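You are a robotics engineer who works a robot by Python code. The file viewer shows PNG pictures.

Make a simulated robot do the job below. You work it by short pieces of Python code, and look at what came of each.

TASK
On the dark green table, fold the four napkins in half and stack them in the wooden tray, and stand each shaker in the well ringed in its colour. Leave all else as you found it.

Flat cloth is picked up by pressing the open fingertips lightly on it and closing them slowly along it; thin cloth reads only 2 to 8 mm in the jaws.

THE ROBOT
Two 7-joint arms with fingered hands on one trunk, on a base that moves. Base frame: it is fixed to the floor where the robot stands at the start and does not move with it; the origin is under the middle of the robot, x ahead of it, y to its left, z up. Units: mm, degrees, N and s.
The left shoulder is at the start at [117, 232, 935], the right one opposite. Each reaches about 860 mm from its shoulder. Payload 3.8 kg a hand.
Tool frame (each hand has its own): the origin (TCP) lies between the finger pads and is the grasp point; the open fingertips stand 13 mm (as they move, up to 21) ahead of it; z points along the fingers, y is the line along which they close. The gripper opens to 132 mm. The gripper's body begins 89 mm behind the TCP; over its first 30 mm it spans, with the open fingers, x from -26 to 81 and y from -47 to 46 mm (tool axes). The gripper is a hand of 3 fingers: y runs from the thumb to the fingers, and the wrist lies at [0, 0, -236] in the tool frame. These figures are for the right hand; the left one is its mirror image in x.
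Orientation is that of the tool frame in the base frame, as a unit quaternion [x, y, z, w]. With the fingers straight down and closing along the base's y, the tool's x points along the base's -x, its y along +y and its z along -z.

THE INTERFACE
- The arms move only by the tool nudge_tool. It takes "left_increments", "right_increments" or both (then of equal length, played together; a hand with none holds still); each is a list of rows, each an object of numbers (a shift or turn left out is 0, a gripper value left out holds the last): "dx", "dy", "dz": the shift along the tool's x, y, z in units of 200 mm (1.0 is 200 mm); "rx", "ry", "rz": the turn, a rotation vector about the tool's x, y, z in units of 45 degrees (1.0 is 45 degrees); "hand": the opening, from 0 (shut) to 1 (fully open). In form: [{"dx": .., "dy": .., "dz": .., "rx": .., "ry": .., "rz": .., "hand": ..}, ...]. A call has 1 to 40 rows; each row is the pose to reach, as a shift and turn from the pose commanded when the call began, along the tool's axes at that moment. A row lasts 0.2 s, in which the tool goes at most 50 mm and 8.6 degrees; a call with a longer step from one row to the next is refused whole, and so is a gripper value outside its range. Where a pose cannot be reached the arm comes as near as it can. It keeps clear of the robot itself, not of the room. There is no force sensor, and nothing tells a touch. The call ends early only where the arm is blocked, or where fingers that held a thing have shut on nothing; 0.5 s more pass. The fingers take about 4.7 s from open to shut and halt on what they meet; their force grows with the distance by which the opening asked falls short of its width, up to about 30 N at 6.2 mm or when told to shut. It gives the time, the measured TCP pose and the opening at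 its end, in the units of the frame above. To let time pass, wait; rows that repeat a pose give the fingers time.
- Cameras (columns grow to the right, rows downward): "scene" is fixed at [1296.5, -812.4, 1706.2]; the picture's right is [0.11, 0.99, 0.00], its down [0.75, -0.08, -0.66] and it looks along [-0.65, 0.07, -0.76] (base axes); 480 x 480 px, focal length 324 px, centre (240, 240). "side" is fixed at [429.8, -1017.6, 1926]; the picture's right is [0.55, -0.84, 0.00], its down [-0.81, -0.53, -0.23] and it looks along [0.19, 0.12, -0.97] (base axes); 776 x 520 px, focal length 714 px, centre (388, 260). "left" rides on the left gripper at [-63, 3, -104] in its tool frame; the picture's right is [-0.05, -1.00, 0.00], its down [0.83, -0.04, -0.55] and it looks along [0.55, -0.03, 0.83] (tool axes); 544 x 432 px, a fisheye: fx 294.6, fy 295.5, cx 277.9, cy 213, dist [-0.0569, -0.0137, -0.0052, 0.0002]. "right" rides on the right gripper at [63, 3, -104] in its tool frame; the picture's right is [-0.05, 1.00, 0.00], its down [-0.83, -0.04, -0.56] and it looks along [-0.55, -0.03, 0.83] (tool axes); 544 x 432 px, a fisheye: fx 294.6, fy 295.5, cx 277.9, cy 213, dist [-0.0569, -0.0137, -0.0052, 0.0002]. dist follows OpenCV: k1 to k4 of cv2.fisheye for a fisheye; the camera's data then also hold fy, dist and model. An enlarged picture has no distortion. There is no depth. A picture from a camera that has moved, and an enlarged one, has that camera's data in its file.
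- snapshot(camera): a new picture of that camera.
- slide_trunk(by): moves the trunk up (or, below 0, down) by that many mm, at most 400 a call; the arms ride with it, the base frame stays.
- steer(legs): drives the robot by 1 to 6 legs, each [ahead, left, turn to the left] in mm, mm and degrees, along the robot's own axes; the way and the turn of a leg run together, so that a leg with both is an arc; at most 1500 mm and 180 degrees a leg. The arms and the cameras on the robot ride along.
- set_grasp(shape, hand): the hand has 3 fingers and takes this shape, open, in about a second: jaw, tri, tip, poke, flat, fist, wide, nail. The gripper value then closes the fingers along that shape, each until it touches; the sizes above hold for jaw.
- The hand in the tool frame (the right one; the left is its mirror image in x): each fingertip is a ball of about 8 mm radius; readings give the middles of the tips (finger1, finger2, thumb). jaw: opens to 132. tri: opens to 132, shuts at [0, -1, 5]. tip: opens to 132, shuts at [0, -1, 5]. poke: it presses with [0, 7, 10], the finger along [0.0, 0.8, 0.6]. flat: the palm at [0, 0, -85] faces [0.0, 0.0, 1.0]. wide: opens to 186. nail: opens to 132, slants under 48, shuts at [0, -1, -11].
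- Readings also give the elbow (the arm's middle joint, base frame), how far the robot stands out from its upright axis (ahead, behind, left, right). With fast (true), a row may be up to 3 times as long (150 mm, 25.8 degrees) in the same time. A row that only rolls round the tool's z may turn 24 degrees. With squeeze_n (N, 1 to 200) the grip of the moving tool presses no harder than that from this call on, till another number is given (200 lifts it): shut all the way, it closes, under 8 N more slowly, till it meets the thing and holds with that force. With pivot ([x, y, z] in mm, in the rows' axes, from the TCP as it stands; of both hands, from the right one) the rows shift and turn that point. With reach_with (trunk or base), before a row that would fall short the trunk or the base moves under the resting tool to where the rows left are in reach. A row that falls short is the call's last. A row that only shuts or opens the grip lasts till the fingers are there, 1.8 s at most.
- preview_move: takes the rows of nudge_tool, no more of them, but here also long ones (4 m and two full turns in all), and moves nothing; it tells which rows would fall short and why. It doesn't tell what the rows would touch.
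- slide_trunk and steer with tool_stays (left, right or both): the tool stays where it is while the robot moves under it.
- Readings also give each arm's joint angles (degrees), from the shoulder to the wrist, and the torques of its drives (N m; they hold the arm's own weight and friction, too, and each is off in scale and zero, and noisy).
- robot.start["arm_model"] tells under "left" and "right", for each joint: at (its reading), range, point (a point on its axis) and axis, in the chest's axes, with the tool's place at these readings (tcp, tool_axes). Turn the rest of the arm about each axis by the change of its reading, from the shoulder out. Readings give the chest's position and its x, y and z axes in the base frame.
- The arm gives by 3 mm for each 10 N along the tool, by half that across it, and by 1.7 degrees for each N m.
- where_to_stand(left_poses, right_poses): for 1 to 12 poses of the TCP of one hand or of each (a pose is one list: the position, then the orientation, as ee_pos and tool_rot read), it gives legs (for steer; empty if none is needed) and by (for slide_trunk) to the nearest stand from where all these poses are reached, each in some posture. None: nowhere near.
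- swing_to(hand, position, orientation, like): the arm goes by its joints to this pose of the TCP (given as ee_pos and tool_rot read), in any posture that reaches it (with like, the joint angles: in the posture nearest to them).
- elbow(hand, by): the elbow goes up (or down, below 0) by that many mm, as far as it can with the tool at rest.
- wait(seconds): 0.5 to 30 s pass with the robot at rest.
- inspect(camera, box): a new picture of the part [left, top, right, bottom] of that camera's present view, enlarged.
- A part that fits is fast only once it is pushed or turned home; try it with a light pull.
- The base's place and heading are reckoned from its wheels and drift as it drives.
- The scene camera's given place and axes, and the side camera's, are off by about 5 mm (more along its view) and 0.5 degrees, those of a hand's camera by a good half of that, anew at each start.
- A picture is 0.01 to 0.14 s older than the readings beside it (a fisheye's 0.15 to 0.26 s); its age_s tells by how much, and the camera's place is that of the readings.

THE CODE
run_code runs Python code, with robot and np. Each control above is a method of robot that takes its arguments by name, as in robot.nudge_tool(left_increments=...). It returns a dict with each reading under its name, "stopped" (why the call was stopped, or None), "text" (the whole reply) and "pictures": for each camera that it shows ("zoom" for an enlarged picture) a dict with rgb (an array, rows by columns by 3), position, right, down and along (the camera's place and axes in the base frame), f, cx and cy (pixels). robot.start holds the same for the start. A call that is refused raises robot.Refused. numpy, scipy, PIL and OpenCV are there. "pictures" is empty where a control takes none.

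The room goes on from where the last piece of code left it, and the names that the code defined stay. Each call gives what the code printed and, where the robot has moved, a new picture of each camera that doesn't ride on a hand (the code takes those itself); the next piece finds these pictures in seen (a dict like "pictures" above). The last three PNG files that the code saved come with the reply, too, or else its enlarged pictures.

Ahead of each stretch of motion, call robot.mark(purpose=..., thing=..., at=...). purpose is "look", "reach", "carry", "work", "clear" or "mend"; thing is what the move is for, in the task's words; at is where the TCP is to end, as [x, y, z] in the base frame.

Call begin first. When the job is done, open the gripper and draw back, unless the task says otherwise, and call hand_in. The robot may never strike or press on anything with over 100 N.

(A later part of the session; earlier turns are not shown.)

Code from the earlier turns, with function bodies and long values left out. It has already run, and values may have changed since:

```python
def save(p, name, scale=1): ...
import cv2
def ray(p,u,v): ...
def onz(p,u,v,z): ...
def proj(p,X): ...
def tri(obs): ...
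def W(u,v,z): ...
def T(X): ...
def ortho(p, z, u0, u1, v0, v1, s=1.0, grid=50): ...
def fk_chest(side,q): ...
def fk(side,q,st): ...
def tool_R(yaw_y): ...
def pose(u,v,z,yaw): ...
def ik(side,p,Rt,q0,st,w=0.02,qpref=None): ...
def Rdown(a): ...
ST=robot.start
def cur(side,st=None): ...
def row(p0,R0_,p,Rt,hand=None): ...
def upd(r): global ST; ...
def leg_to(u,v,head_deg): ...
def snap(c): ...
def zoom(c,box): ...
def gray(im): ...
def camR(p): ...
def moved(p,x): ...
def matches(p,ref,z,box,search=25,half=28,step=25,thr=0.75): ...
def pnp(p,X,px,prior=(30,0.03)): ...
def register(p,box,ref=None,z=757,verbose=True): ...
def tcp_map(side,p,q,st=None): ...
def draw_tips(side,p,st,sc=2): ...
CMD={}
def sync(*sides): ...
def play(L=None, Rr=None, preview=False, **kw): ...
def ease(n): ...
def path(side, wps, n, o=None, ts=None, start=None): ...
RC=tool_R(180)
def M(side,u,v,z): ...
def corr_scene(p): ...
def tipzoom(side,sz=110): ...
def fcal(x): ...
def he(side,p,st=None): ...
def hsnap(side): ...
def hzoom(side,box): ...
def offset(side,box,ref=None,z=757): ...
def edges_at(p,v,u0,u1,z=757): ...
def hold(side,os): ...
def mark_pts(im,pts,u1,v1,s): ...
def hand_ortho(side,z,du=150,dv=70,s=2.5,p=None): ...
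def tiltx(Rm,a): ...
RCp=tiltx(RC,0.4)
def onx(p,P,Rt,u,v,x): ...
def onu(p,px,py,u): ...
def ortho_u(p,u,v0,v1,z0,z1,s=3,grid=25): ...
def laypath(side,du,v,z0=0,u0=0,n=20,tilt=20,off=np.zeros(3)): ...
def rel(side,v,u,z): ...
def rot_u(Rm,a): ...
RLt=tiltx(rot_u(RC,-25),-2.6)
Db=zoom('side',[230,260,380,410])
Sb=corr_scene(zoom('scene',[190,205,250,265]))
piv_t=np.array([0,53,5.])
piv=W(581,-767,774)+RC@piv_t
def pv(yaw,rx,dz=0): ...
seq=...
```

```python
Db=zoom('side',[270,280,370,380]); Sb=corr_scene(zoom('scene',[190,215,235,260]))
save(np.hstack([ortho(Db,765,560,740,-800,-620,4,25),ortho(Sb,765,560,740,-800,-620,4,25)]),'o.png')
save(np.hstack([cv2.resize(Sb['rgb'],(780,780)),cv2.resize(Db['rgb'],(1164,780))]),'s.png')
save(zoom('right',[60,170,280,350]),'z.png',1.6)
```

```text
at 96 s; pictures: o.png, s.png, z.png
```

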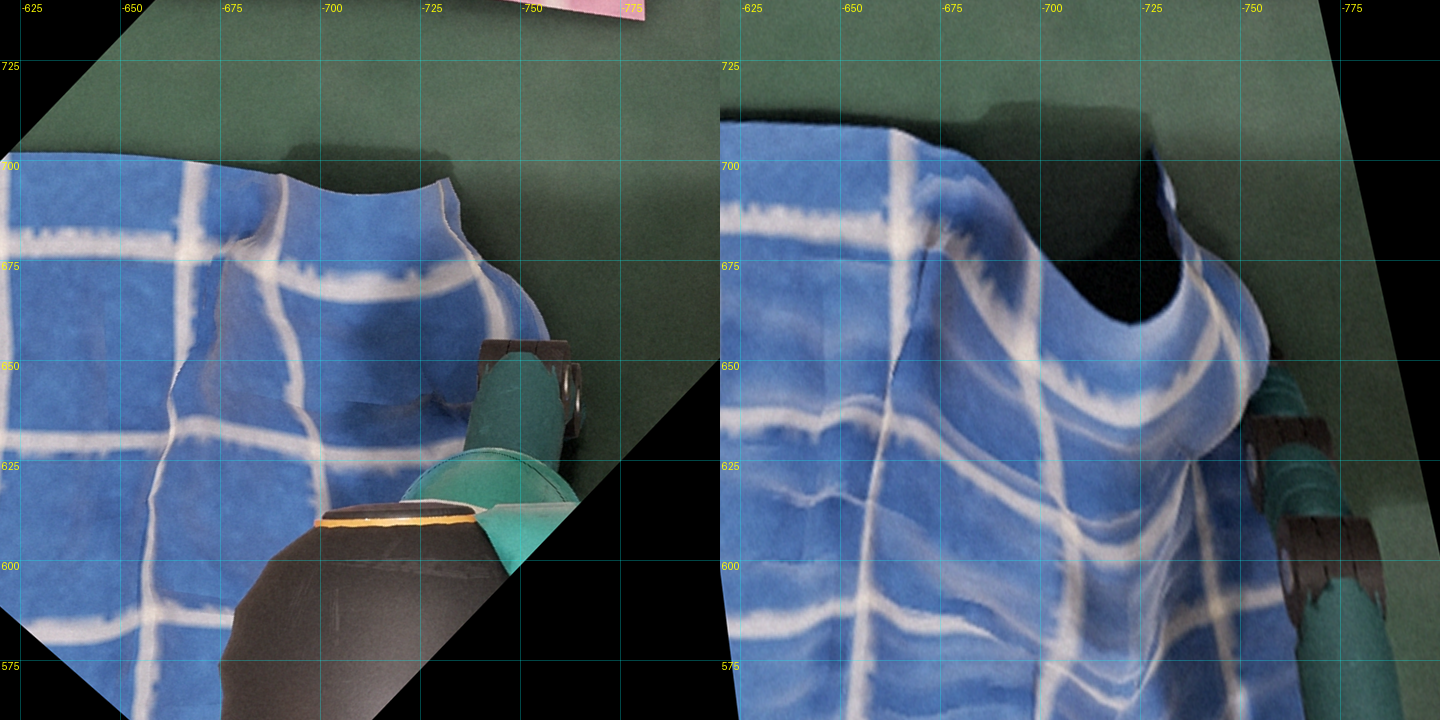

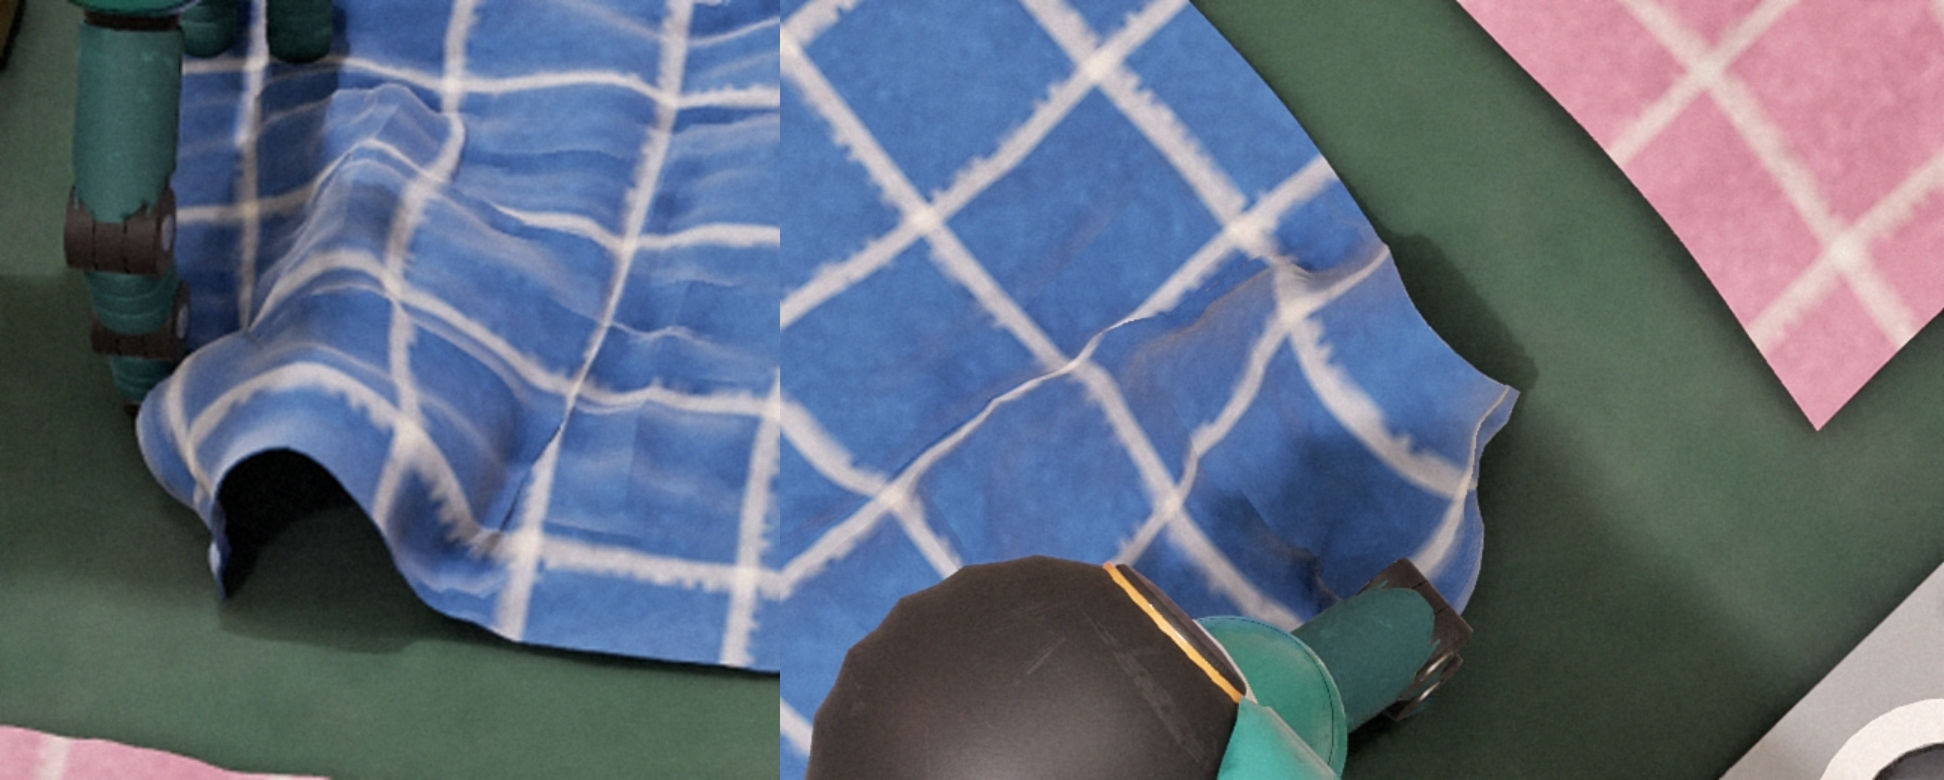

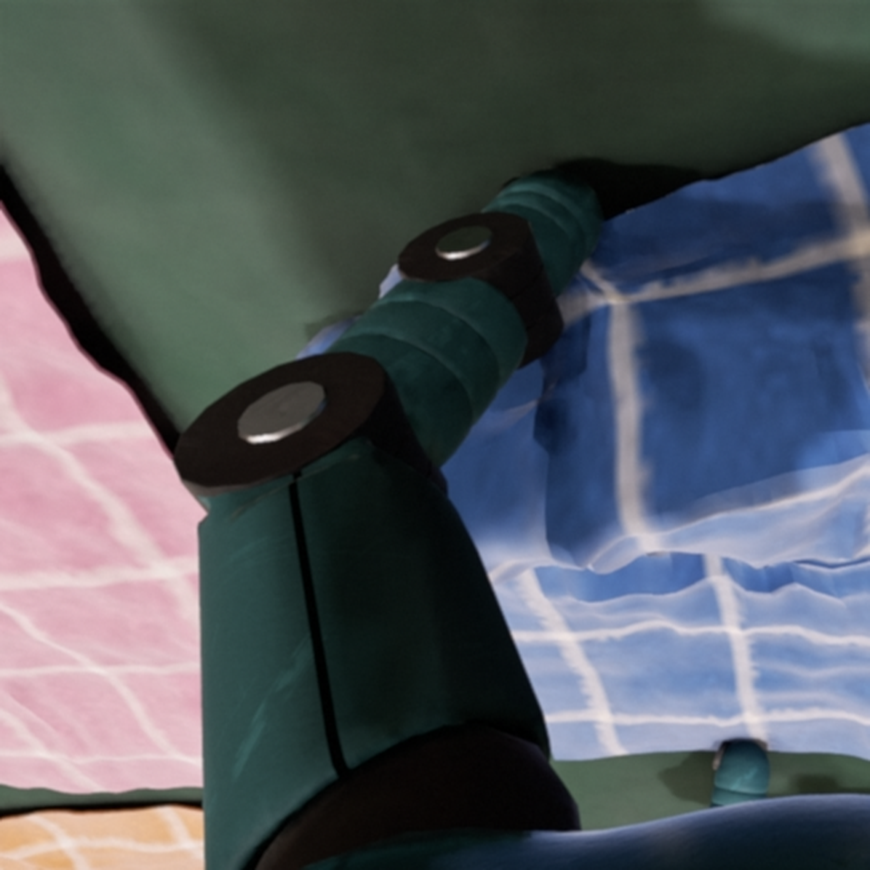

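```python
robot.mark(purpose='mend',thing='blue napkin',at=W(571,-574,771).tolist())
pl,pr=CMD['left'][0],CMD['right'][0]
sl=path('left',[(pl+W(0,0,12),RLt),(W(574,-570,794),rot_u(RC,-8)),(W(571,-574,788),RCp)],9,o=90,ts=[0,.25,.7,1])
sr=path('right',[(pr+W(0,-2,14),RC),(W(578,-765,815),RCp)],9,o=90)
r=play(L=sl,Rr=sr)
pL=hsnap('left');pR=hsnap('right')
save(np.hstack([hand_ortho('left',761,dv=90,p=pL),hand_ortho('right',763,dv=90,p=pR)]),'o.png',1.3)
save(zoom('scene',[180,180,280,280]),'s.png',1.5)
```

```text
left at [ 571.7 -573.1  788.1] err [0.7 0.9 0.1] 0.2 deg grip 89.3 tips [[-12.2, 53.4, 5.1], [12.2, 52.1, 4.8], [-0.6, -54.6, 3.9]] q [127.9, 94.6, -74.9, 126.1, -73.0, 91.3, 61.7]
right at [ 577.9 -764.9  814.4] err [-0.1  0.1 -0.6] 0.2 deg grip 90.9 tips [[11.6, 54.3, 5.5], [-12.0, 53.0, 5.1], [-0.3, -54.5, 4.0]] q [141.8, 35.4, -76.5, 95.5, 106.6, -92.4, -88.5]
at 98 s; pictures: scene, side, o.png, s.png
```

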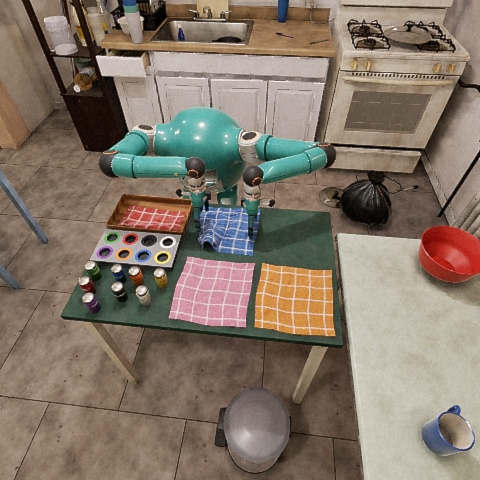

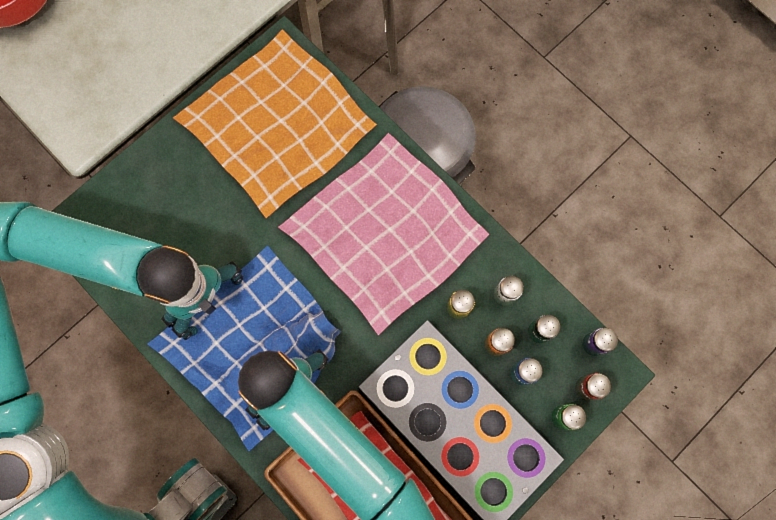

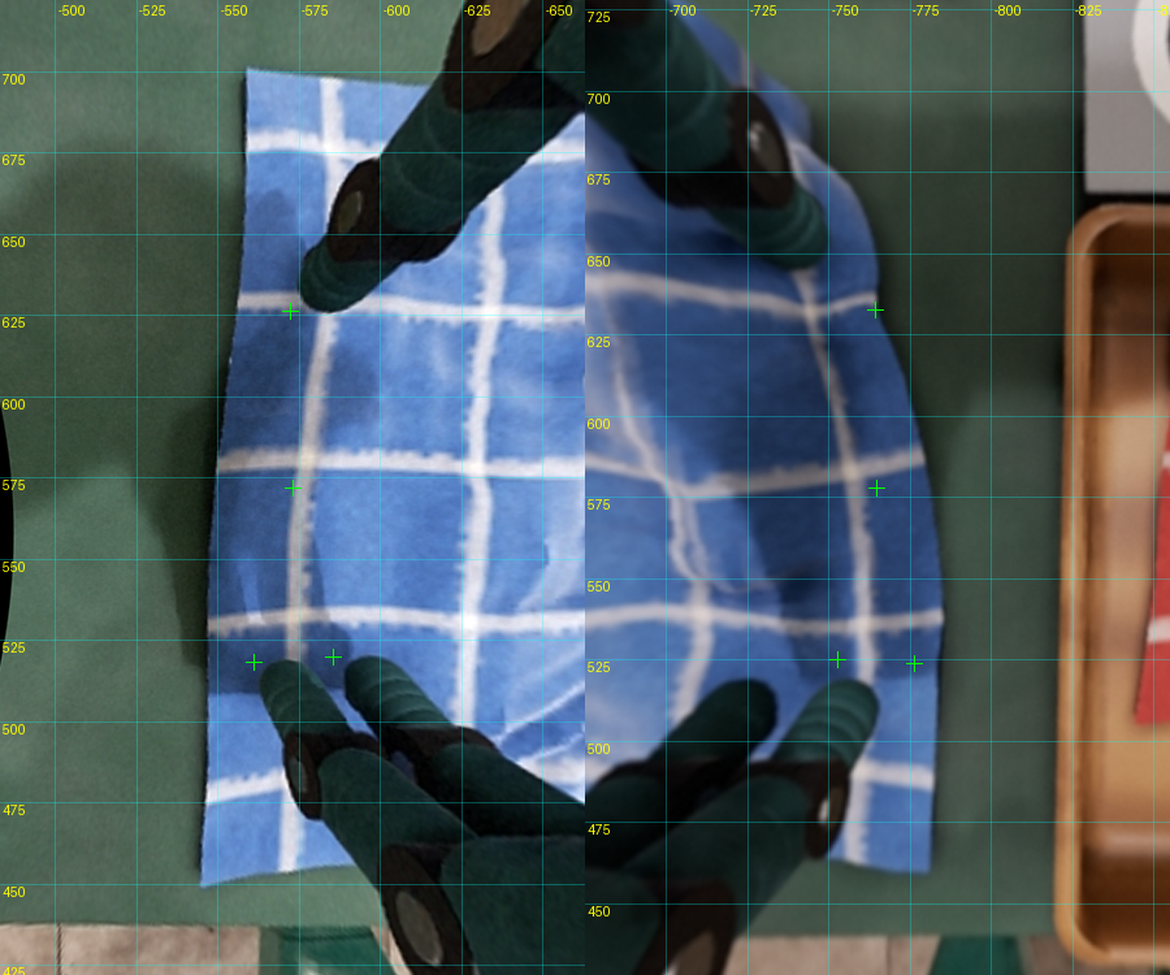

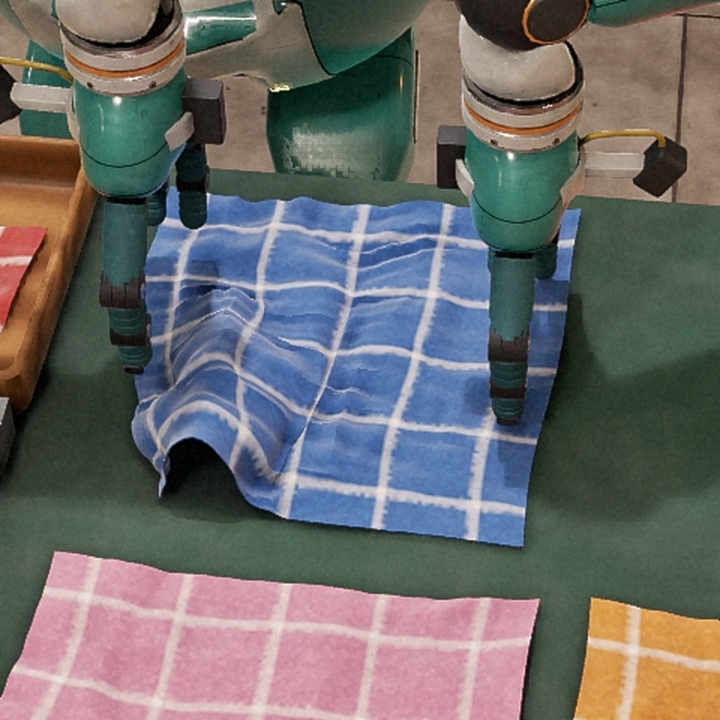

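```python
robot.mark(purpose='mend',thing='blue napkin',at=W(571,-524,771).tolist())
g=W(571,-579,770.8)
sl=path('left',[(g,RCp)],4)+[(g,RCp,None)]+path('left',[(W(571.5,-524,770.8),RCp)],10,start=(g,RCp))
sr=hold('right',[None]*5)+path('right',[(W(578,-708,808),RCp)],10)
r=play(L=sl,Rr=sr)
pL=hsnap('left');pR=hsnap('right')
save(np.hstack([hand_ortho('left',761,dv=90,p=pL),hand_ortho('right',763,dv=90,p=pR)]),'o.png',1.3)
save(zoom('scene',[190,180,290,280]),'s.png',1.5)
```

```text
left at [ 571.8 -525.4  773.2] err [ 0.3 -1.4  2.4] 0.6 deg grip 90.5 tips [[-12.2, 53.4, 5.1], [11.5, 53.2, 5.9], [-0.6, -54.6, 3.9]] q [123.8, 102.0, -75.5, 124.8, -74.3, 89.5, 52.5]
right at [ 577.9 -707.9  807.8] err [-0.1  0.1 -0.2] 0.2 deg grip 90.9 tips [[11.6, 54.3, 5.5], [-12.0, 53.0, 5.1], [-0.3, -54.5, 4.0]] q [143.8, 25.3, -77.9, 84.6, 106.2, -91.6, -89.4]
at 102 s; pictures: scene, side, o.png, s.png
```

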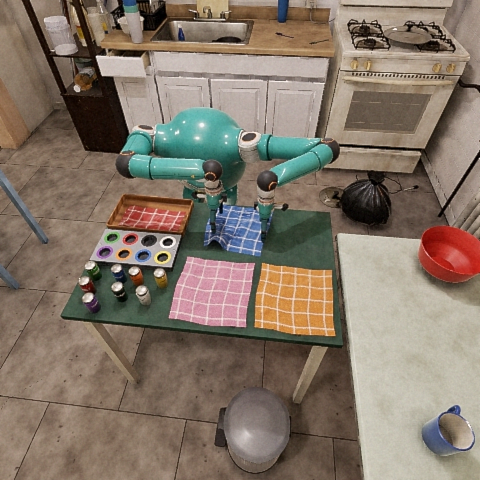

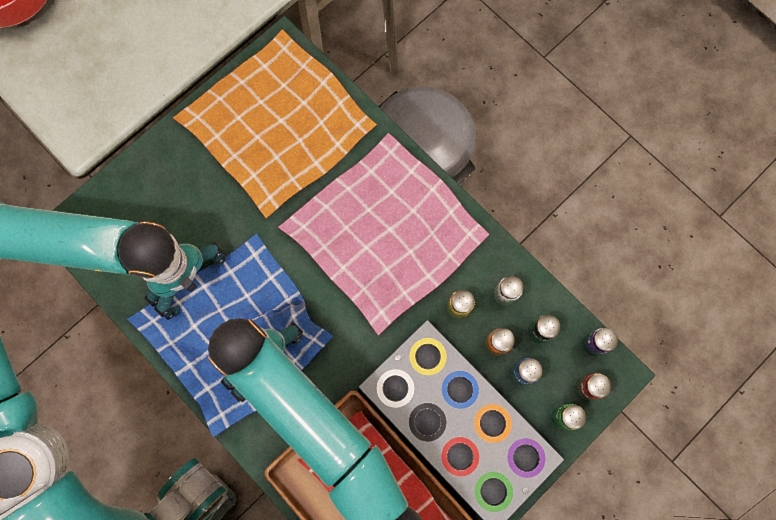

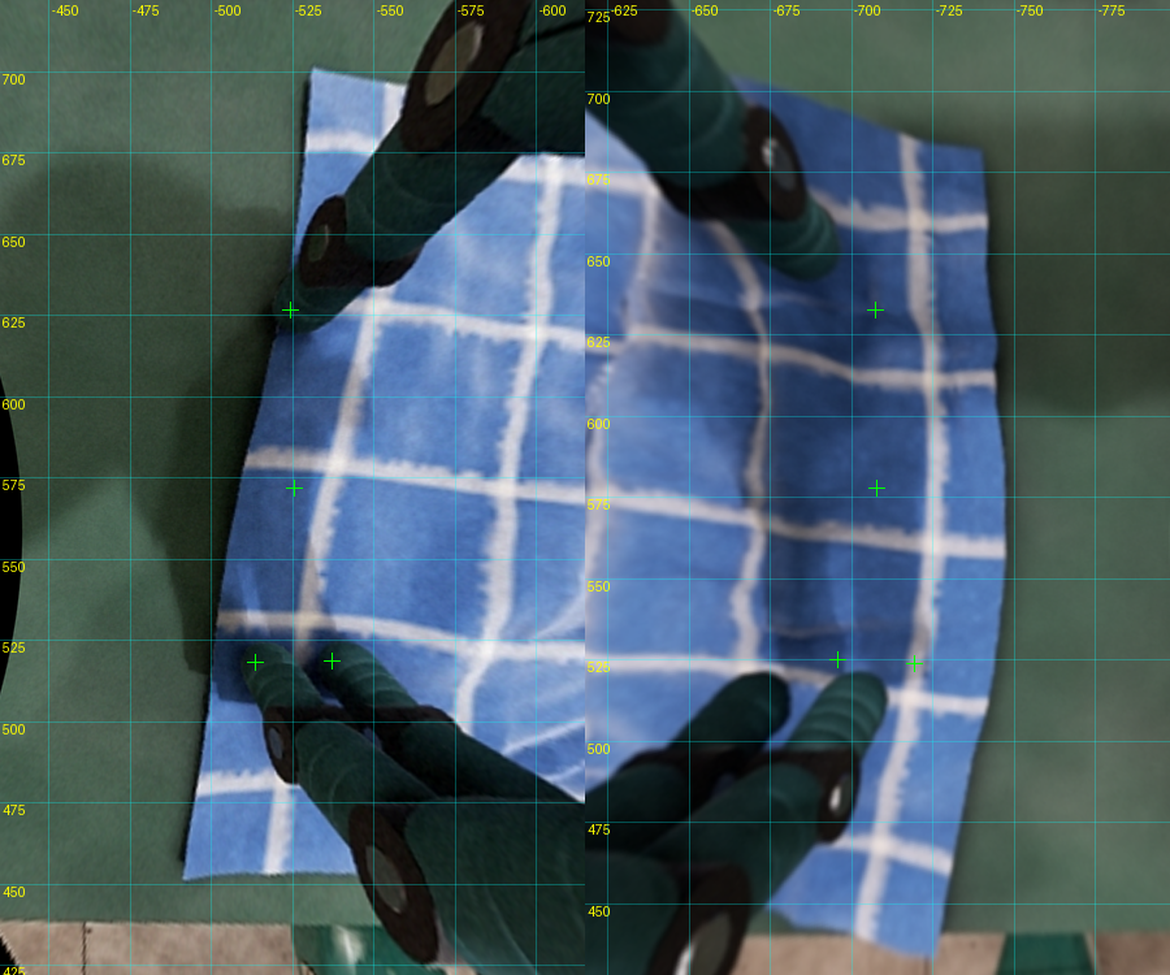

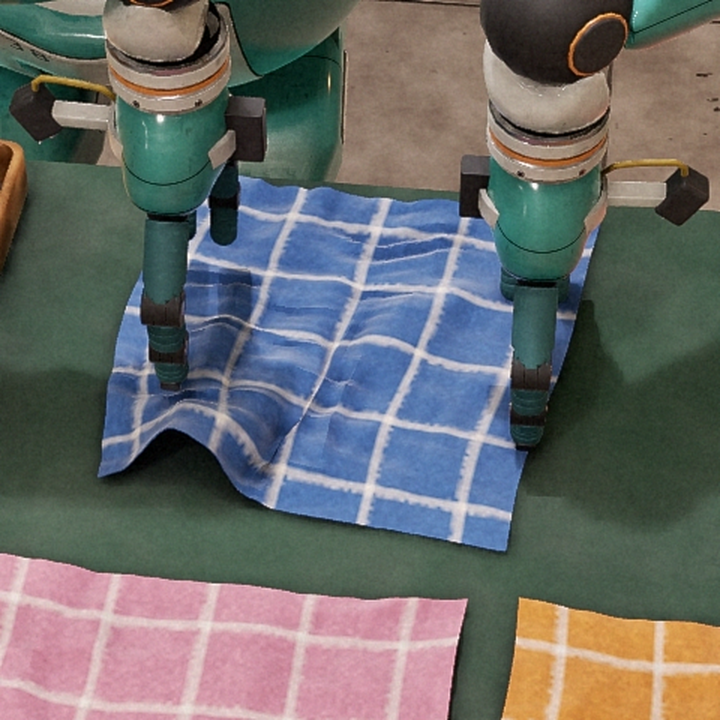

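```python
robot.mark(purpose='work',thing='blue napkin',at=W(569,-534,772).tolist())
RLb=tiltx(tool_R(171.5),0.3); RRb=tiltx(tool_R(175.5),0.3)
gl=W(570,-535,771.2); gr=W(555,-718,774.2)
pl=CMD['left'][0]
sl=path('left',[(pl+W(0,0,9),RCp),(gl+W(0,0,10),RLb),(gl,RLb)],8,ts=[0,.3,.65,1]); sr=path('right',[(gr+W(0,0,18),RRb),(gr,RRb)],8)
sl+=[(gl,RLb,90),(gl,RLb,0),(gl+W(0,0,2.3),RLb,0),(gl+W(0,0,2.3),RLb,0)]
sr+=[(gr,RRb,90),(gr,RRb,0),(gr+W(0,0,2.3),RRb,0),(gr+W(0,0,2.3),RRb,0)]
r=play(L=sl,Rr=sr)
print(r['time'],ST['left_joint torques'],ST['right_joint torques'])
save(np.hstack([snap('left')['rgb'],snap('right')['rgb']]),'h.png',1.5)
save(zoom('scene',[190,180,290,280]),'s.png',1.5)
```

```text
left at [ 570.1 -534.6  774. ] err [0.1 0.4 0.5] 0.1 deg grip 9.8 tips [[-12.1, 22.7, 3.8], [11.7, 22.2, 3.9], [0.2, 14.4, -5.0]] q [123.2, 100.8, -74.2, 125.8, -74.5, 89.5, 45.9]
right at [ 555.1 -717.5  776.7] err [0.1 0.5 0.2] 0.3 deg grip 8.6 tips [[12.7, 5.8, 2.4], [-11.9, 5.5, 1.8], [-0.7, -3.5, -1.1]] q [141.7, 26.7, -79.9, 92.5, 104.6, -88.2, -79.8]
109.2 [9.25, 4.49, 6.16, -0.68, -0.05, 0.34, 0.35] [16.51, 4.42, 6.44, -1.76, -0.03, 0.08, 0.02]
at 109 s; pictures: scene, side, h.png, s.png
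```

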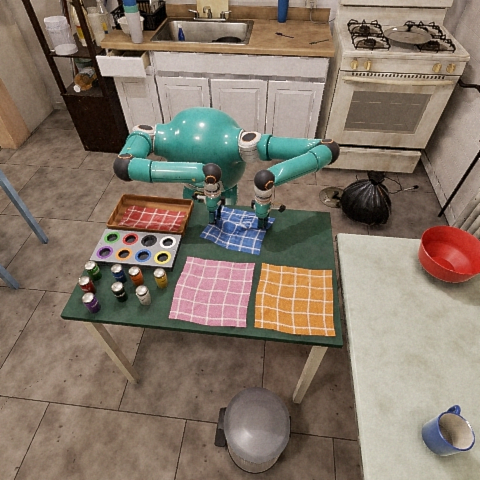

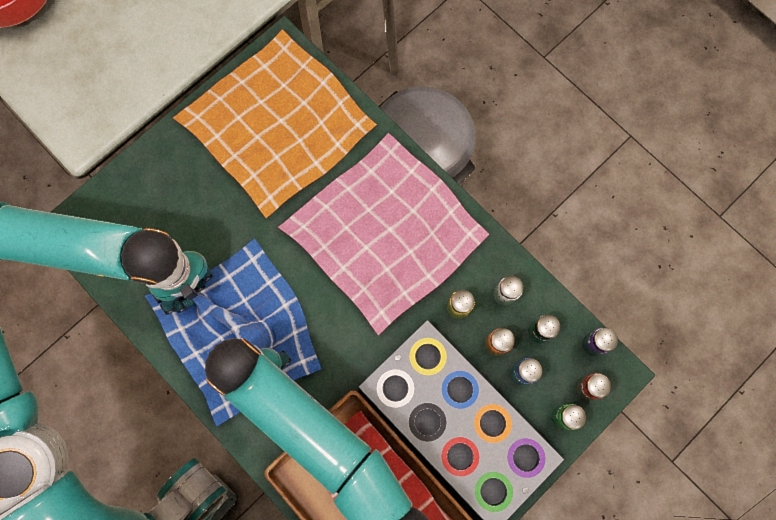

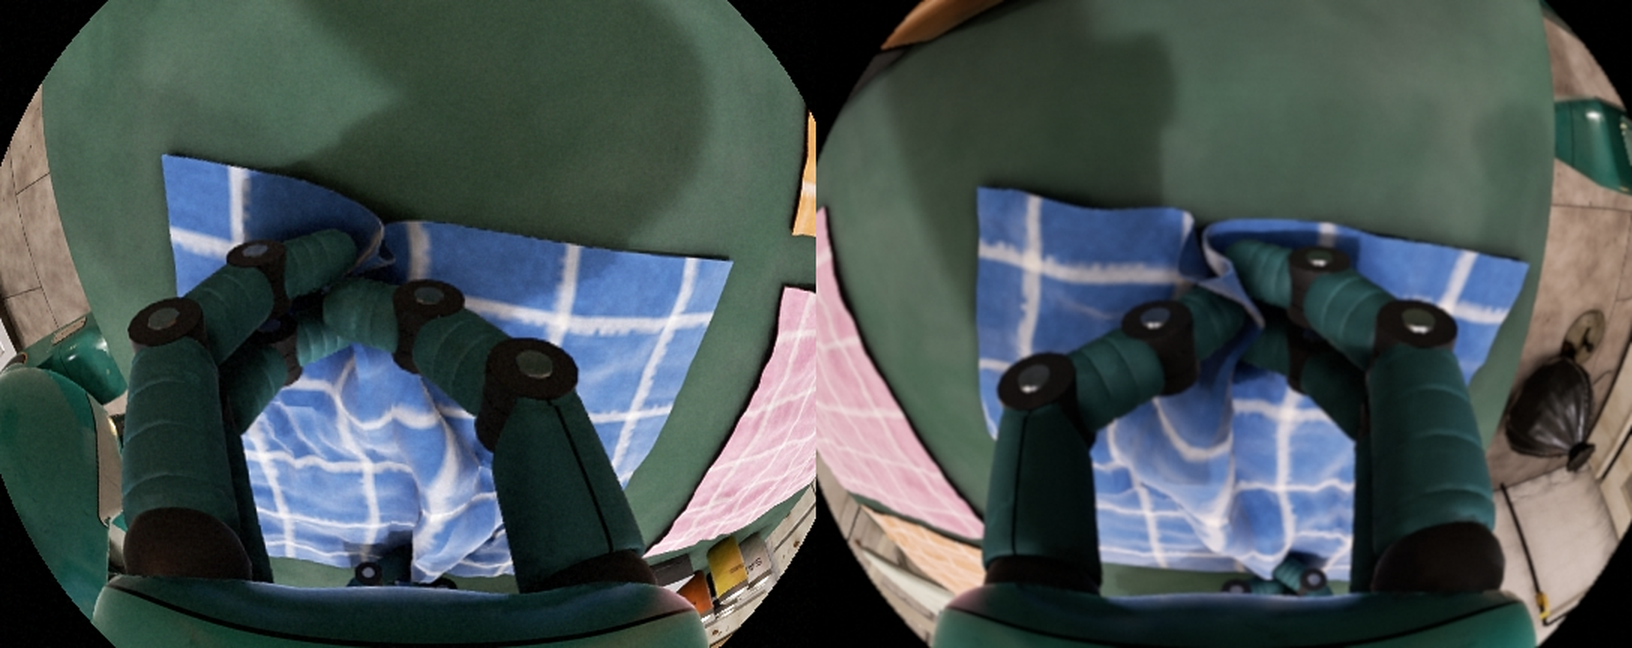

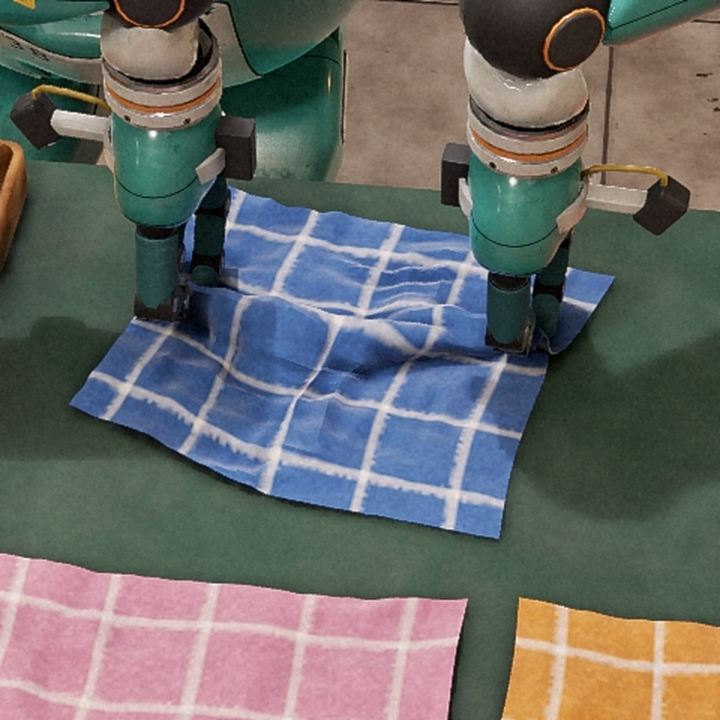

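```python
robot.mark(purpose='mend',thing='blue napkin',at=W(569,-534,772).tolist())
sl=[(gl+W(0,0,3),RLb,24),(gl+W(0,0,0),RLb,24),(gl+W(0,0,-0.8),RLb,98),(gl+W(0,0,-0.8),RLb,98),(gl+W(0,0,-0.8),RLb,98)]
sr=[(gr+W(0,0,3),RRb,24),(gr+W(0,0,0),RRb,24),(gr+W(0,0,-0.8),RRb,98),(gr+W(0,0,-0.8),RRb,98),(gr+W(0,0,-0.8),RRb,98)]
sl=[(gl+W(0,0,2.3),RLb,24)]+sl[1:]; sr=[(gr+W(0,0,2.3),RRb,24)]+sr[1:]
r=play(L=sl,Rr=sr)
print(r['time'],ST['left_joint torques'],ST['right_joint torques'])
pL=hsnap('left');pR=hsnap('right')
save(np.hstack([hand_ortho('left',761,dv=90,p=pL),hand_ortho('right',763,dv=90,p=pR)]),'o.png',1.3)
save(zoom('scene',[190,180,290,280]),'s.png',1.5)
```

```text
left at [ 567.  -534.2  774.1] err [-3.   0.8  3.7] 0.6 deg grip 48.0 tips [[-12.3, 37.1, 5.8], [11.5, 38.8, 6.6], [-0.5, -26.3, 3.1]] q [123.1, 100.7, -74.2, 125.7, -74.1, 90.0, 45.9]
right at [ 551.5 -717.2  776.4] err [-3.5  0.8  3. ] 0.5 deg grip 50.3 tips [[12.5, 42.1, 4.7], [-11.5, 31.7, 4.8], [0.3, -29.3, 2.7]] q [141.4, 26.8, -79.6, 92.5, 105.0, -88.1, -79.8]
112.1 [7.67, 2.49, 4.85, -1.65, -1.07, -0.83, 0.33] [13.9, 4.23, 3.8, -2.88, -1.21, -0.23, -0.05]
at 113 s; pictures: scene, side, o.png, s.png
```

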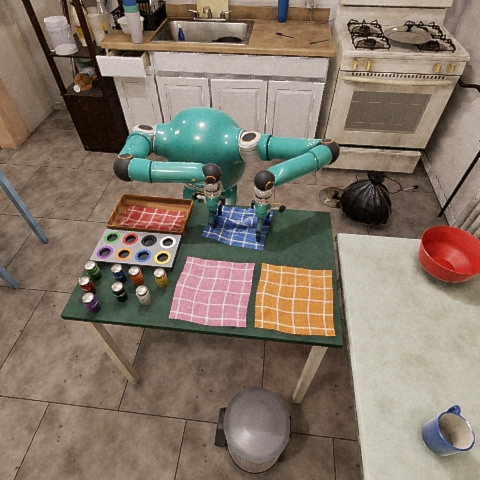

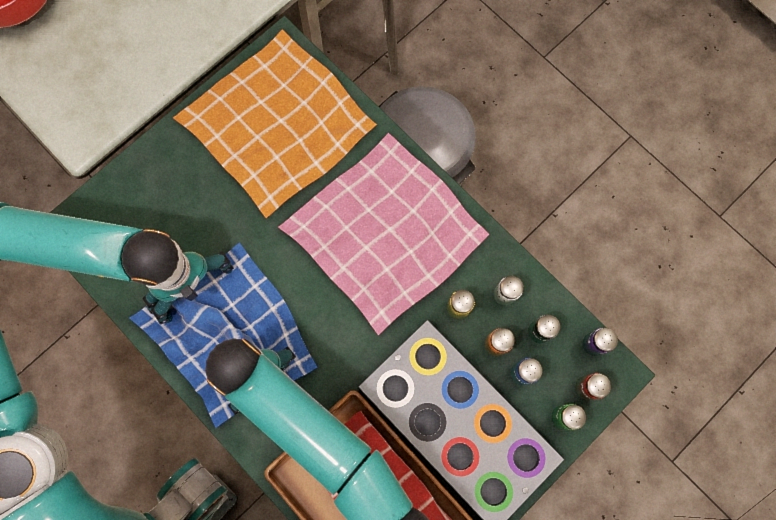

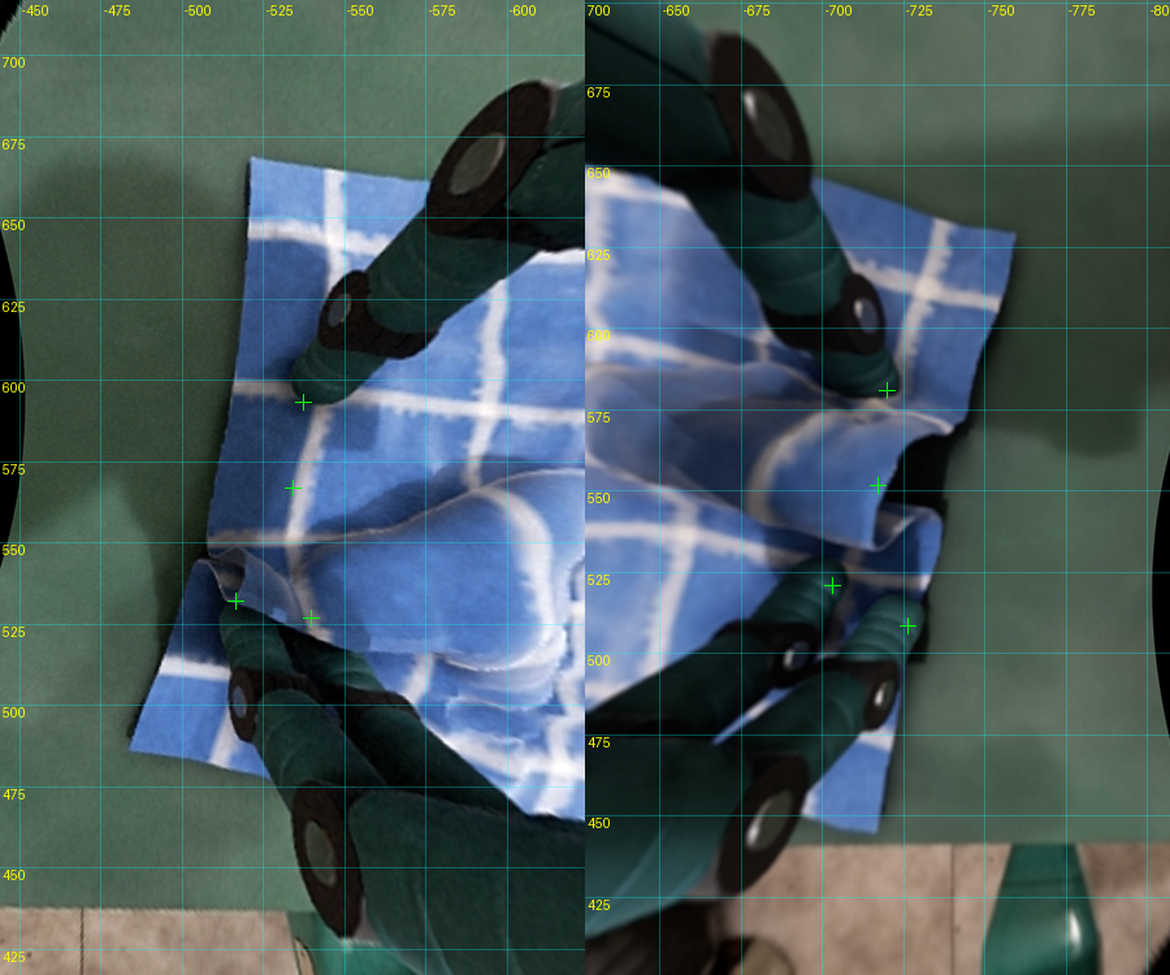

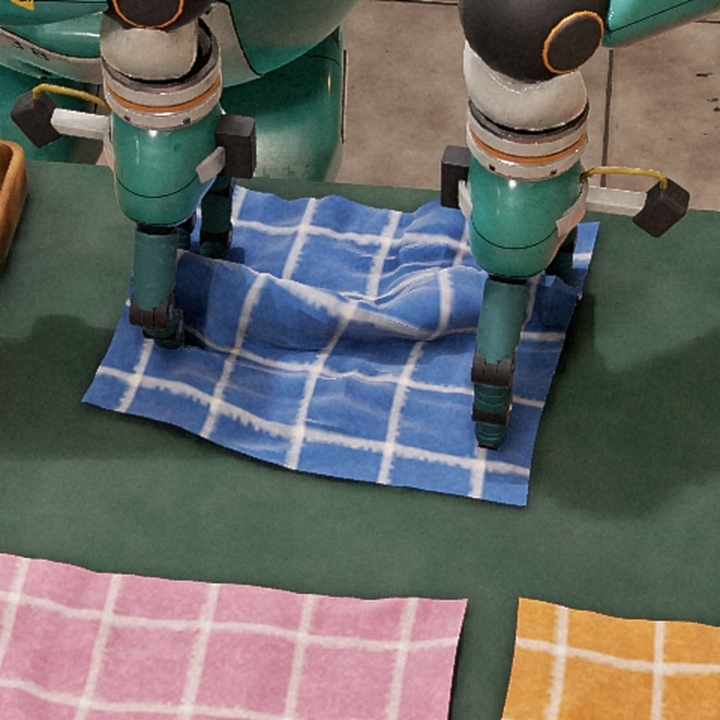

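```python
def refresh():
    r=robot.snapshot(camera='side'); 
    if 'left_ee_pos' in r: upd(r)
    for s in ('left','right'): print(s,T(ST[s+'_ee_pos']),ST[s+'_grip_width'],ST[s+'_fingertips'],ST[s+'_joint torques'])
    return r
r=refresh(); print(list(r.keys()), r.get('time'))
pL=hsnap('left');pR=hsnap('right')
save(np.hstack([hand_ortho('left',761,dv=90,p=pL),hand_ortho('right',763,dv=90,p=pR)]),'o.png',1.3)
save(np.hstack([pL['rgb'],pR['rgb']]),'h.png',1.5)
save(zoom('scene',[190,180,290,280]),'s.png',1.5)
```

```text
left [ 567.  -534.2  774.1] 48.0 [[-12.3, 37.1, 5.8], [11.5, 38.8, 6.6], [-0.5, -26.3, 3.1]] [7.67, 2.49, 4.85, -1.65, -1.07, -0.83, 0.33]
right [ 551.5 -717.2  776.4] 50.3 [[12.5, 42.1, 4.7], [-11.5, 31.7, 4.8], [0.3, -29.3, 2.7]] [13.9, 4.23, 3.8, -2.88, -1.21, -0.23, -0.05]
['stopped', 'text', 'taken', 'pictures'] None
at 113 s; pictures: o.png, h.png, s.png
```

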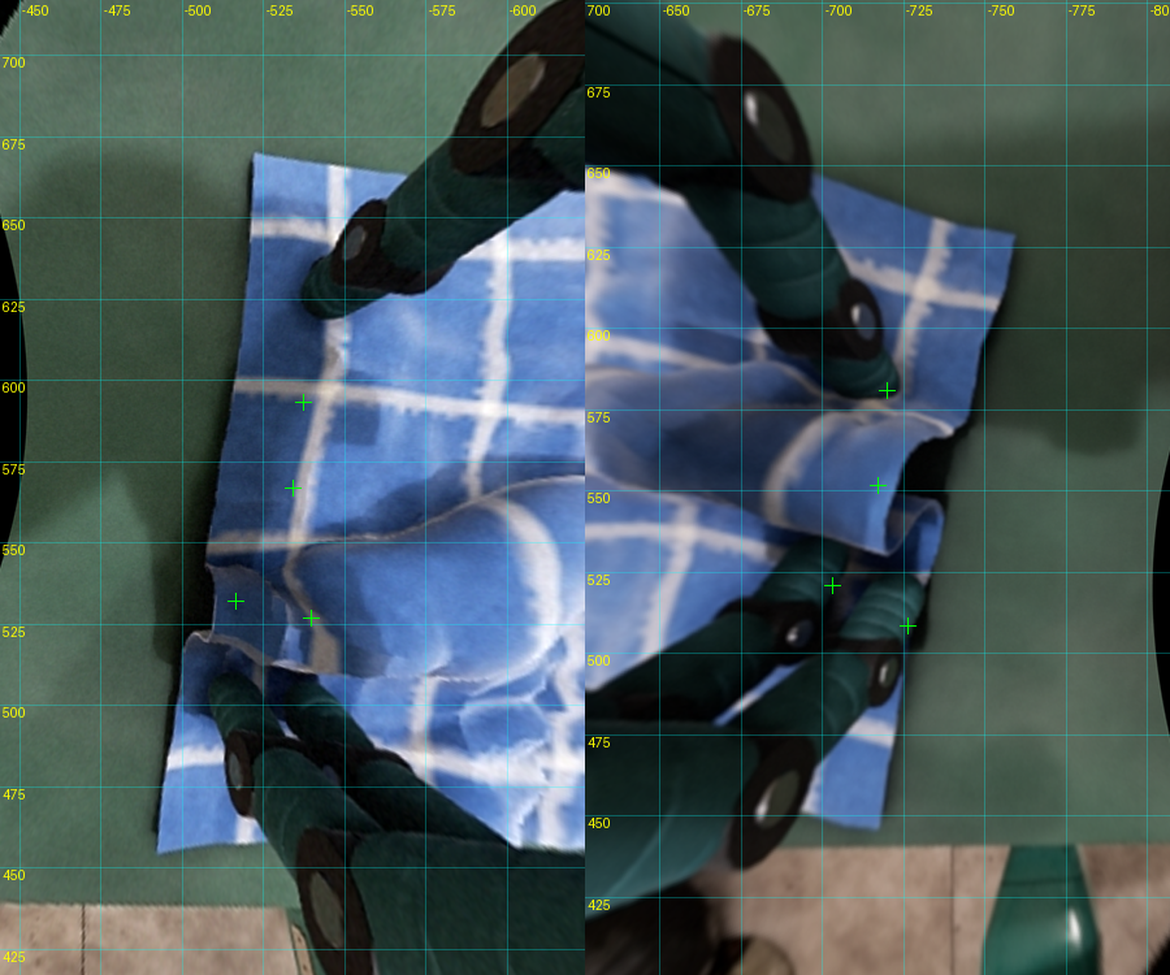

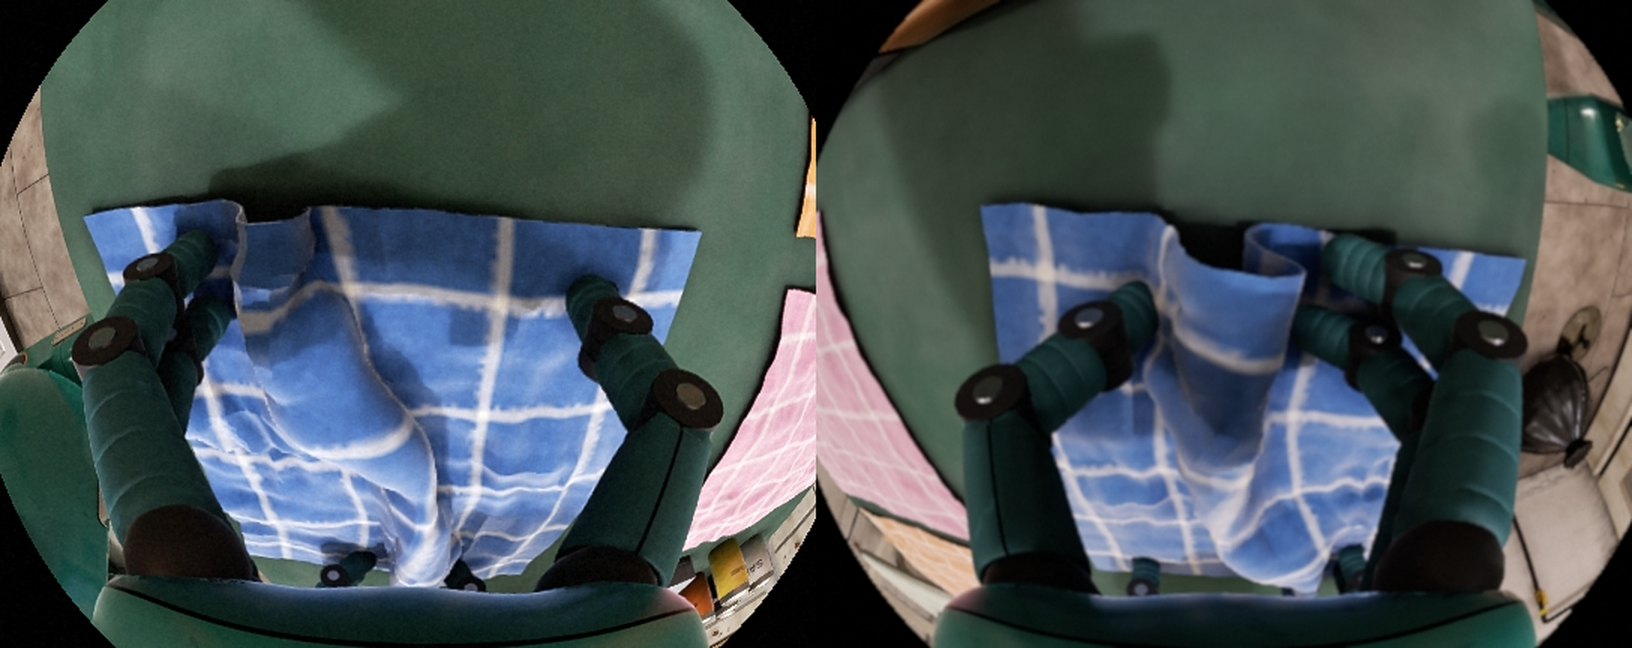

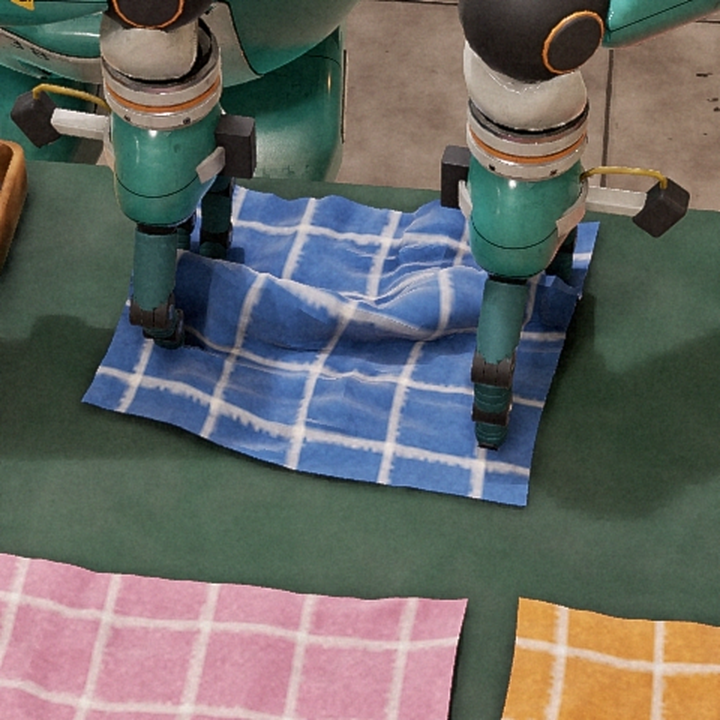

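```python
robot.mark(purpose='mend',thing='blue napkin',at=W(730,-532,778).tolist())
FT=np.array([0,56,5.])
def byfing(u,v,z,yaw,rx=8):
    Rm=tiltx(tool_R(yaw),rx); return (W(u,v,z)-Rm@FT,Rm)
sl=path('left',[(gl+W(-4,0,18),RLb),(gl+W(4,-2,46),tiltx(RLb,2)),byfing(600,-546,808,173,6),byfing(635,-550,790,174),byfing(635,-550,765.7,174)],18,o=95,ts=[0,.15,.33,.6,.78,1])
sr=path('right',[(gr+W(-2,0,18),RRb),(gr+W(4,-2,46),tiltx(RRb,2)),byfing(580,-722,815,174,6),byfing(608,-724,795,173),byfing(608,-724,768.7,173)],18,o=95,ts=[0,.15,.33,.6,.78,1])
sl+=[sl[-1]]; sr+=[sr[-1]]
sl+=path('left',[byfing(679,-532,765.7,177)],13,o=95,start=sl[-1][:2]); sr+=path('right',[byfing(681,-712,768.7,178)],13,o=95,start=sr[-1][:2])
t=play(L=sl,Rr=sr,preview=True); print(t)
if 'every row' in t:
    r=play(L=sl,Rr=sr)
    pL=hsnap('left');pR=hsnap('right')
    save(np.hstack([pL['rgb'],pR['rgb']]),'h.png',1.5)
    save(zoom('scene',[190,180,290,280]),'s.png',1.5)
    save(ortho(zoom('side',[110,210,380,460]),758,410,760,-800,-450,2.5,25),'o.png')
```

```text
every row is in reach
left fingertips at the last pose, as now bent (base frame): [[532.0, -655.0, 767.0], [530.0, -679.0, 766.0], [652.0, -702.0, 783.0]]
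right fingertips at the last pose, as now bent (base frame): [[522.0, -863.0, 772.0], [536.0, -842.0, 773.0], [585.0, -867.0, 781.0]]
left at [ 733.  -535.3  781.3] err [-0.7 -0.4  2.9] 0.2 deg grip 96.7 tips [[-12.1, 53.2, 5.3], [12.1, 58.7, 5.7], [0.3, -58.4, 4.8]] q [125.9, 82.9, -78.1, 94.5, -83.1, 86.9, 38.0]
right at [ 734.2 -713.9  783.3] err [-1.5  0.   1.9] 0.7 deg grip 92.4 tips [[12.1, 57.4, 4.7], [-12.3, 49.6, 5.6], [0.9, -56.7, 3.1]] q [141.2, 17.2, -83.4, 50.9, 97.4, -89.4, -114.5]
at 120 s; pictures: scene, side, h.png, s.png, o.png
```

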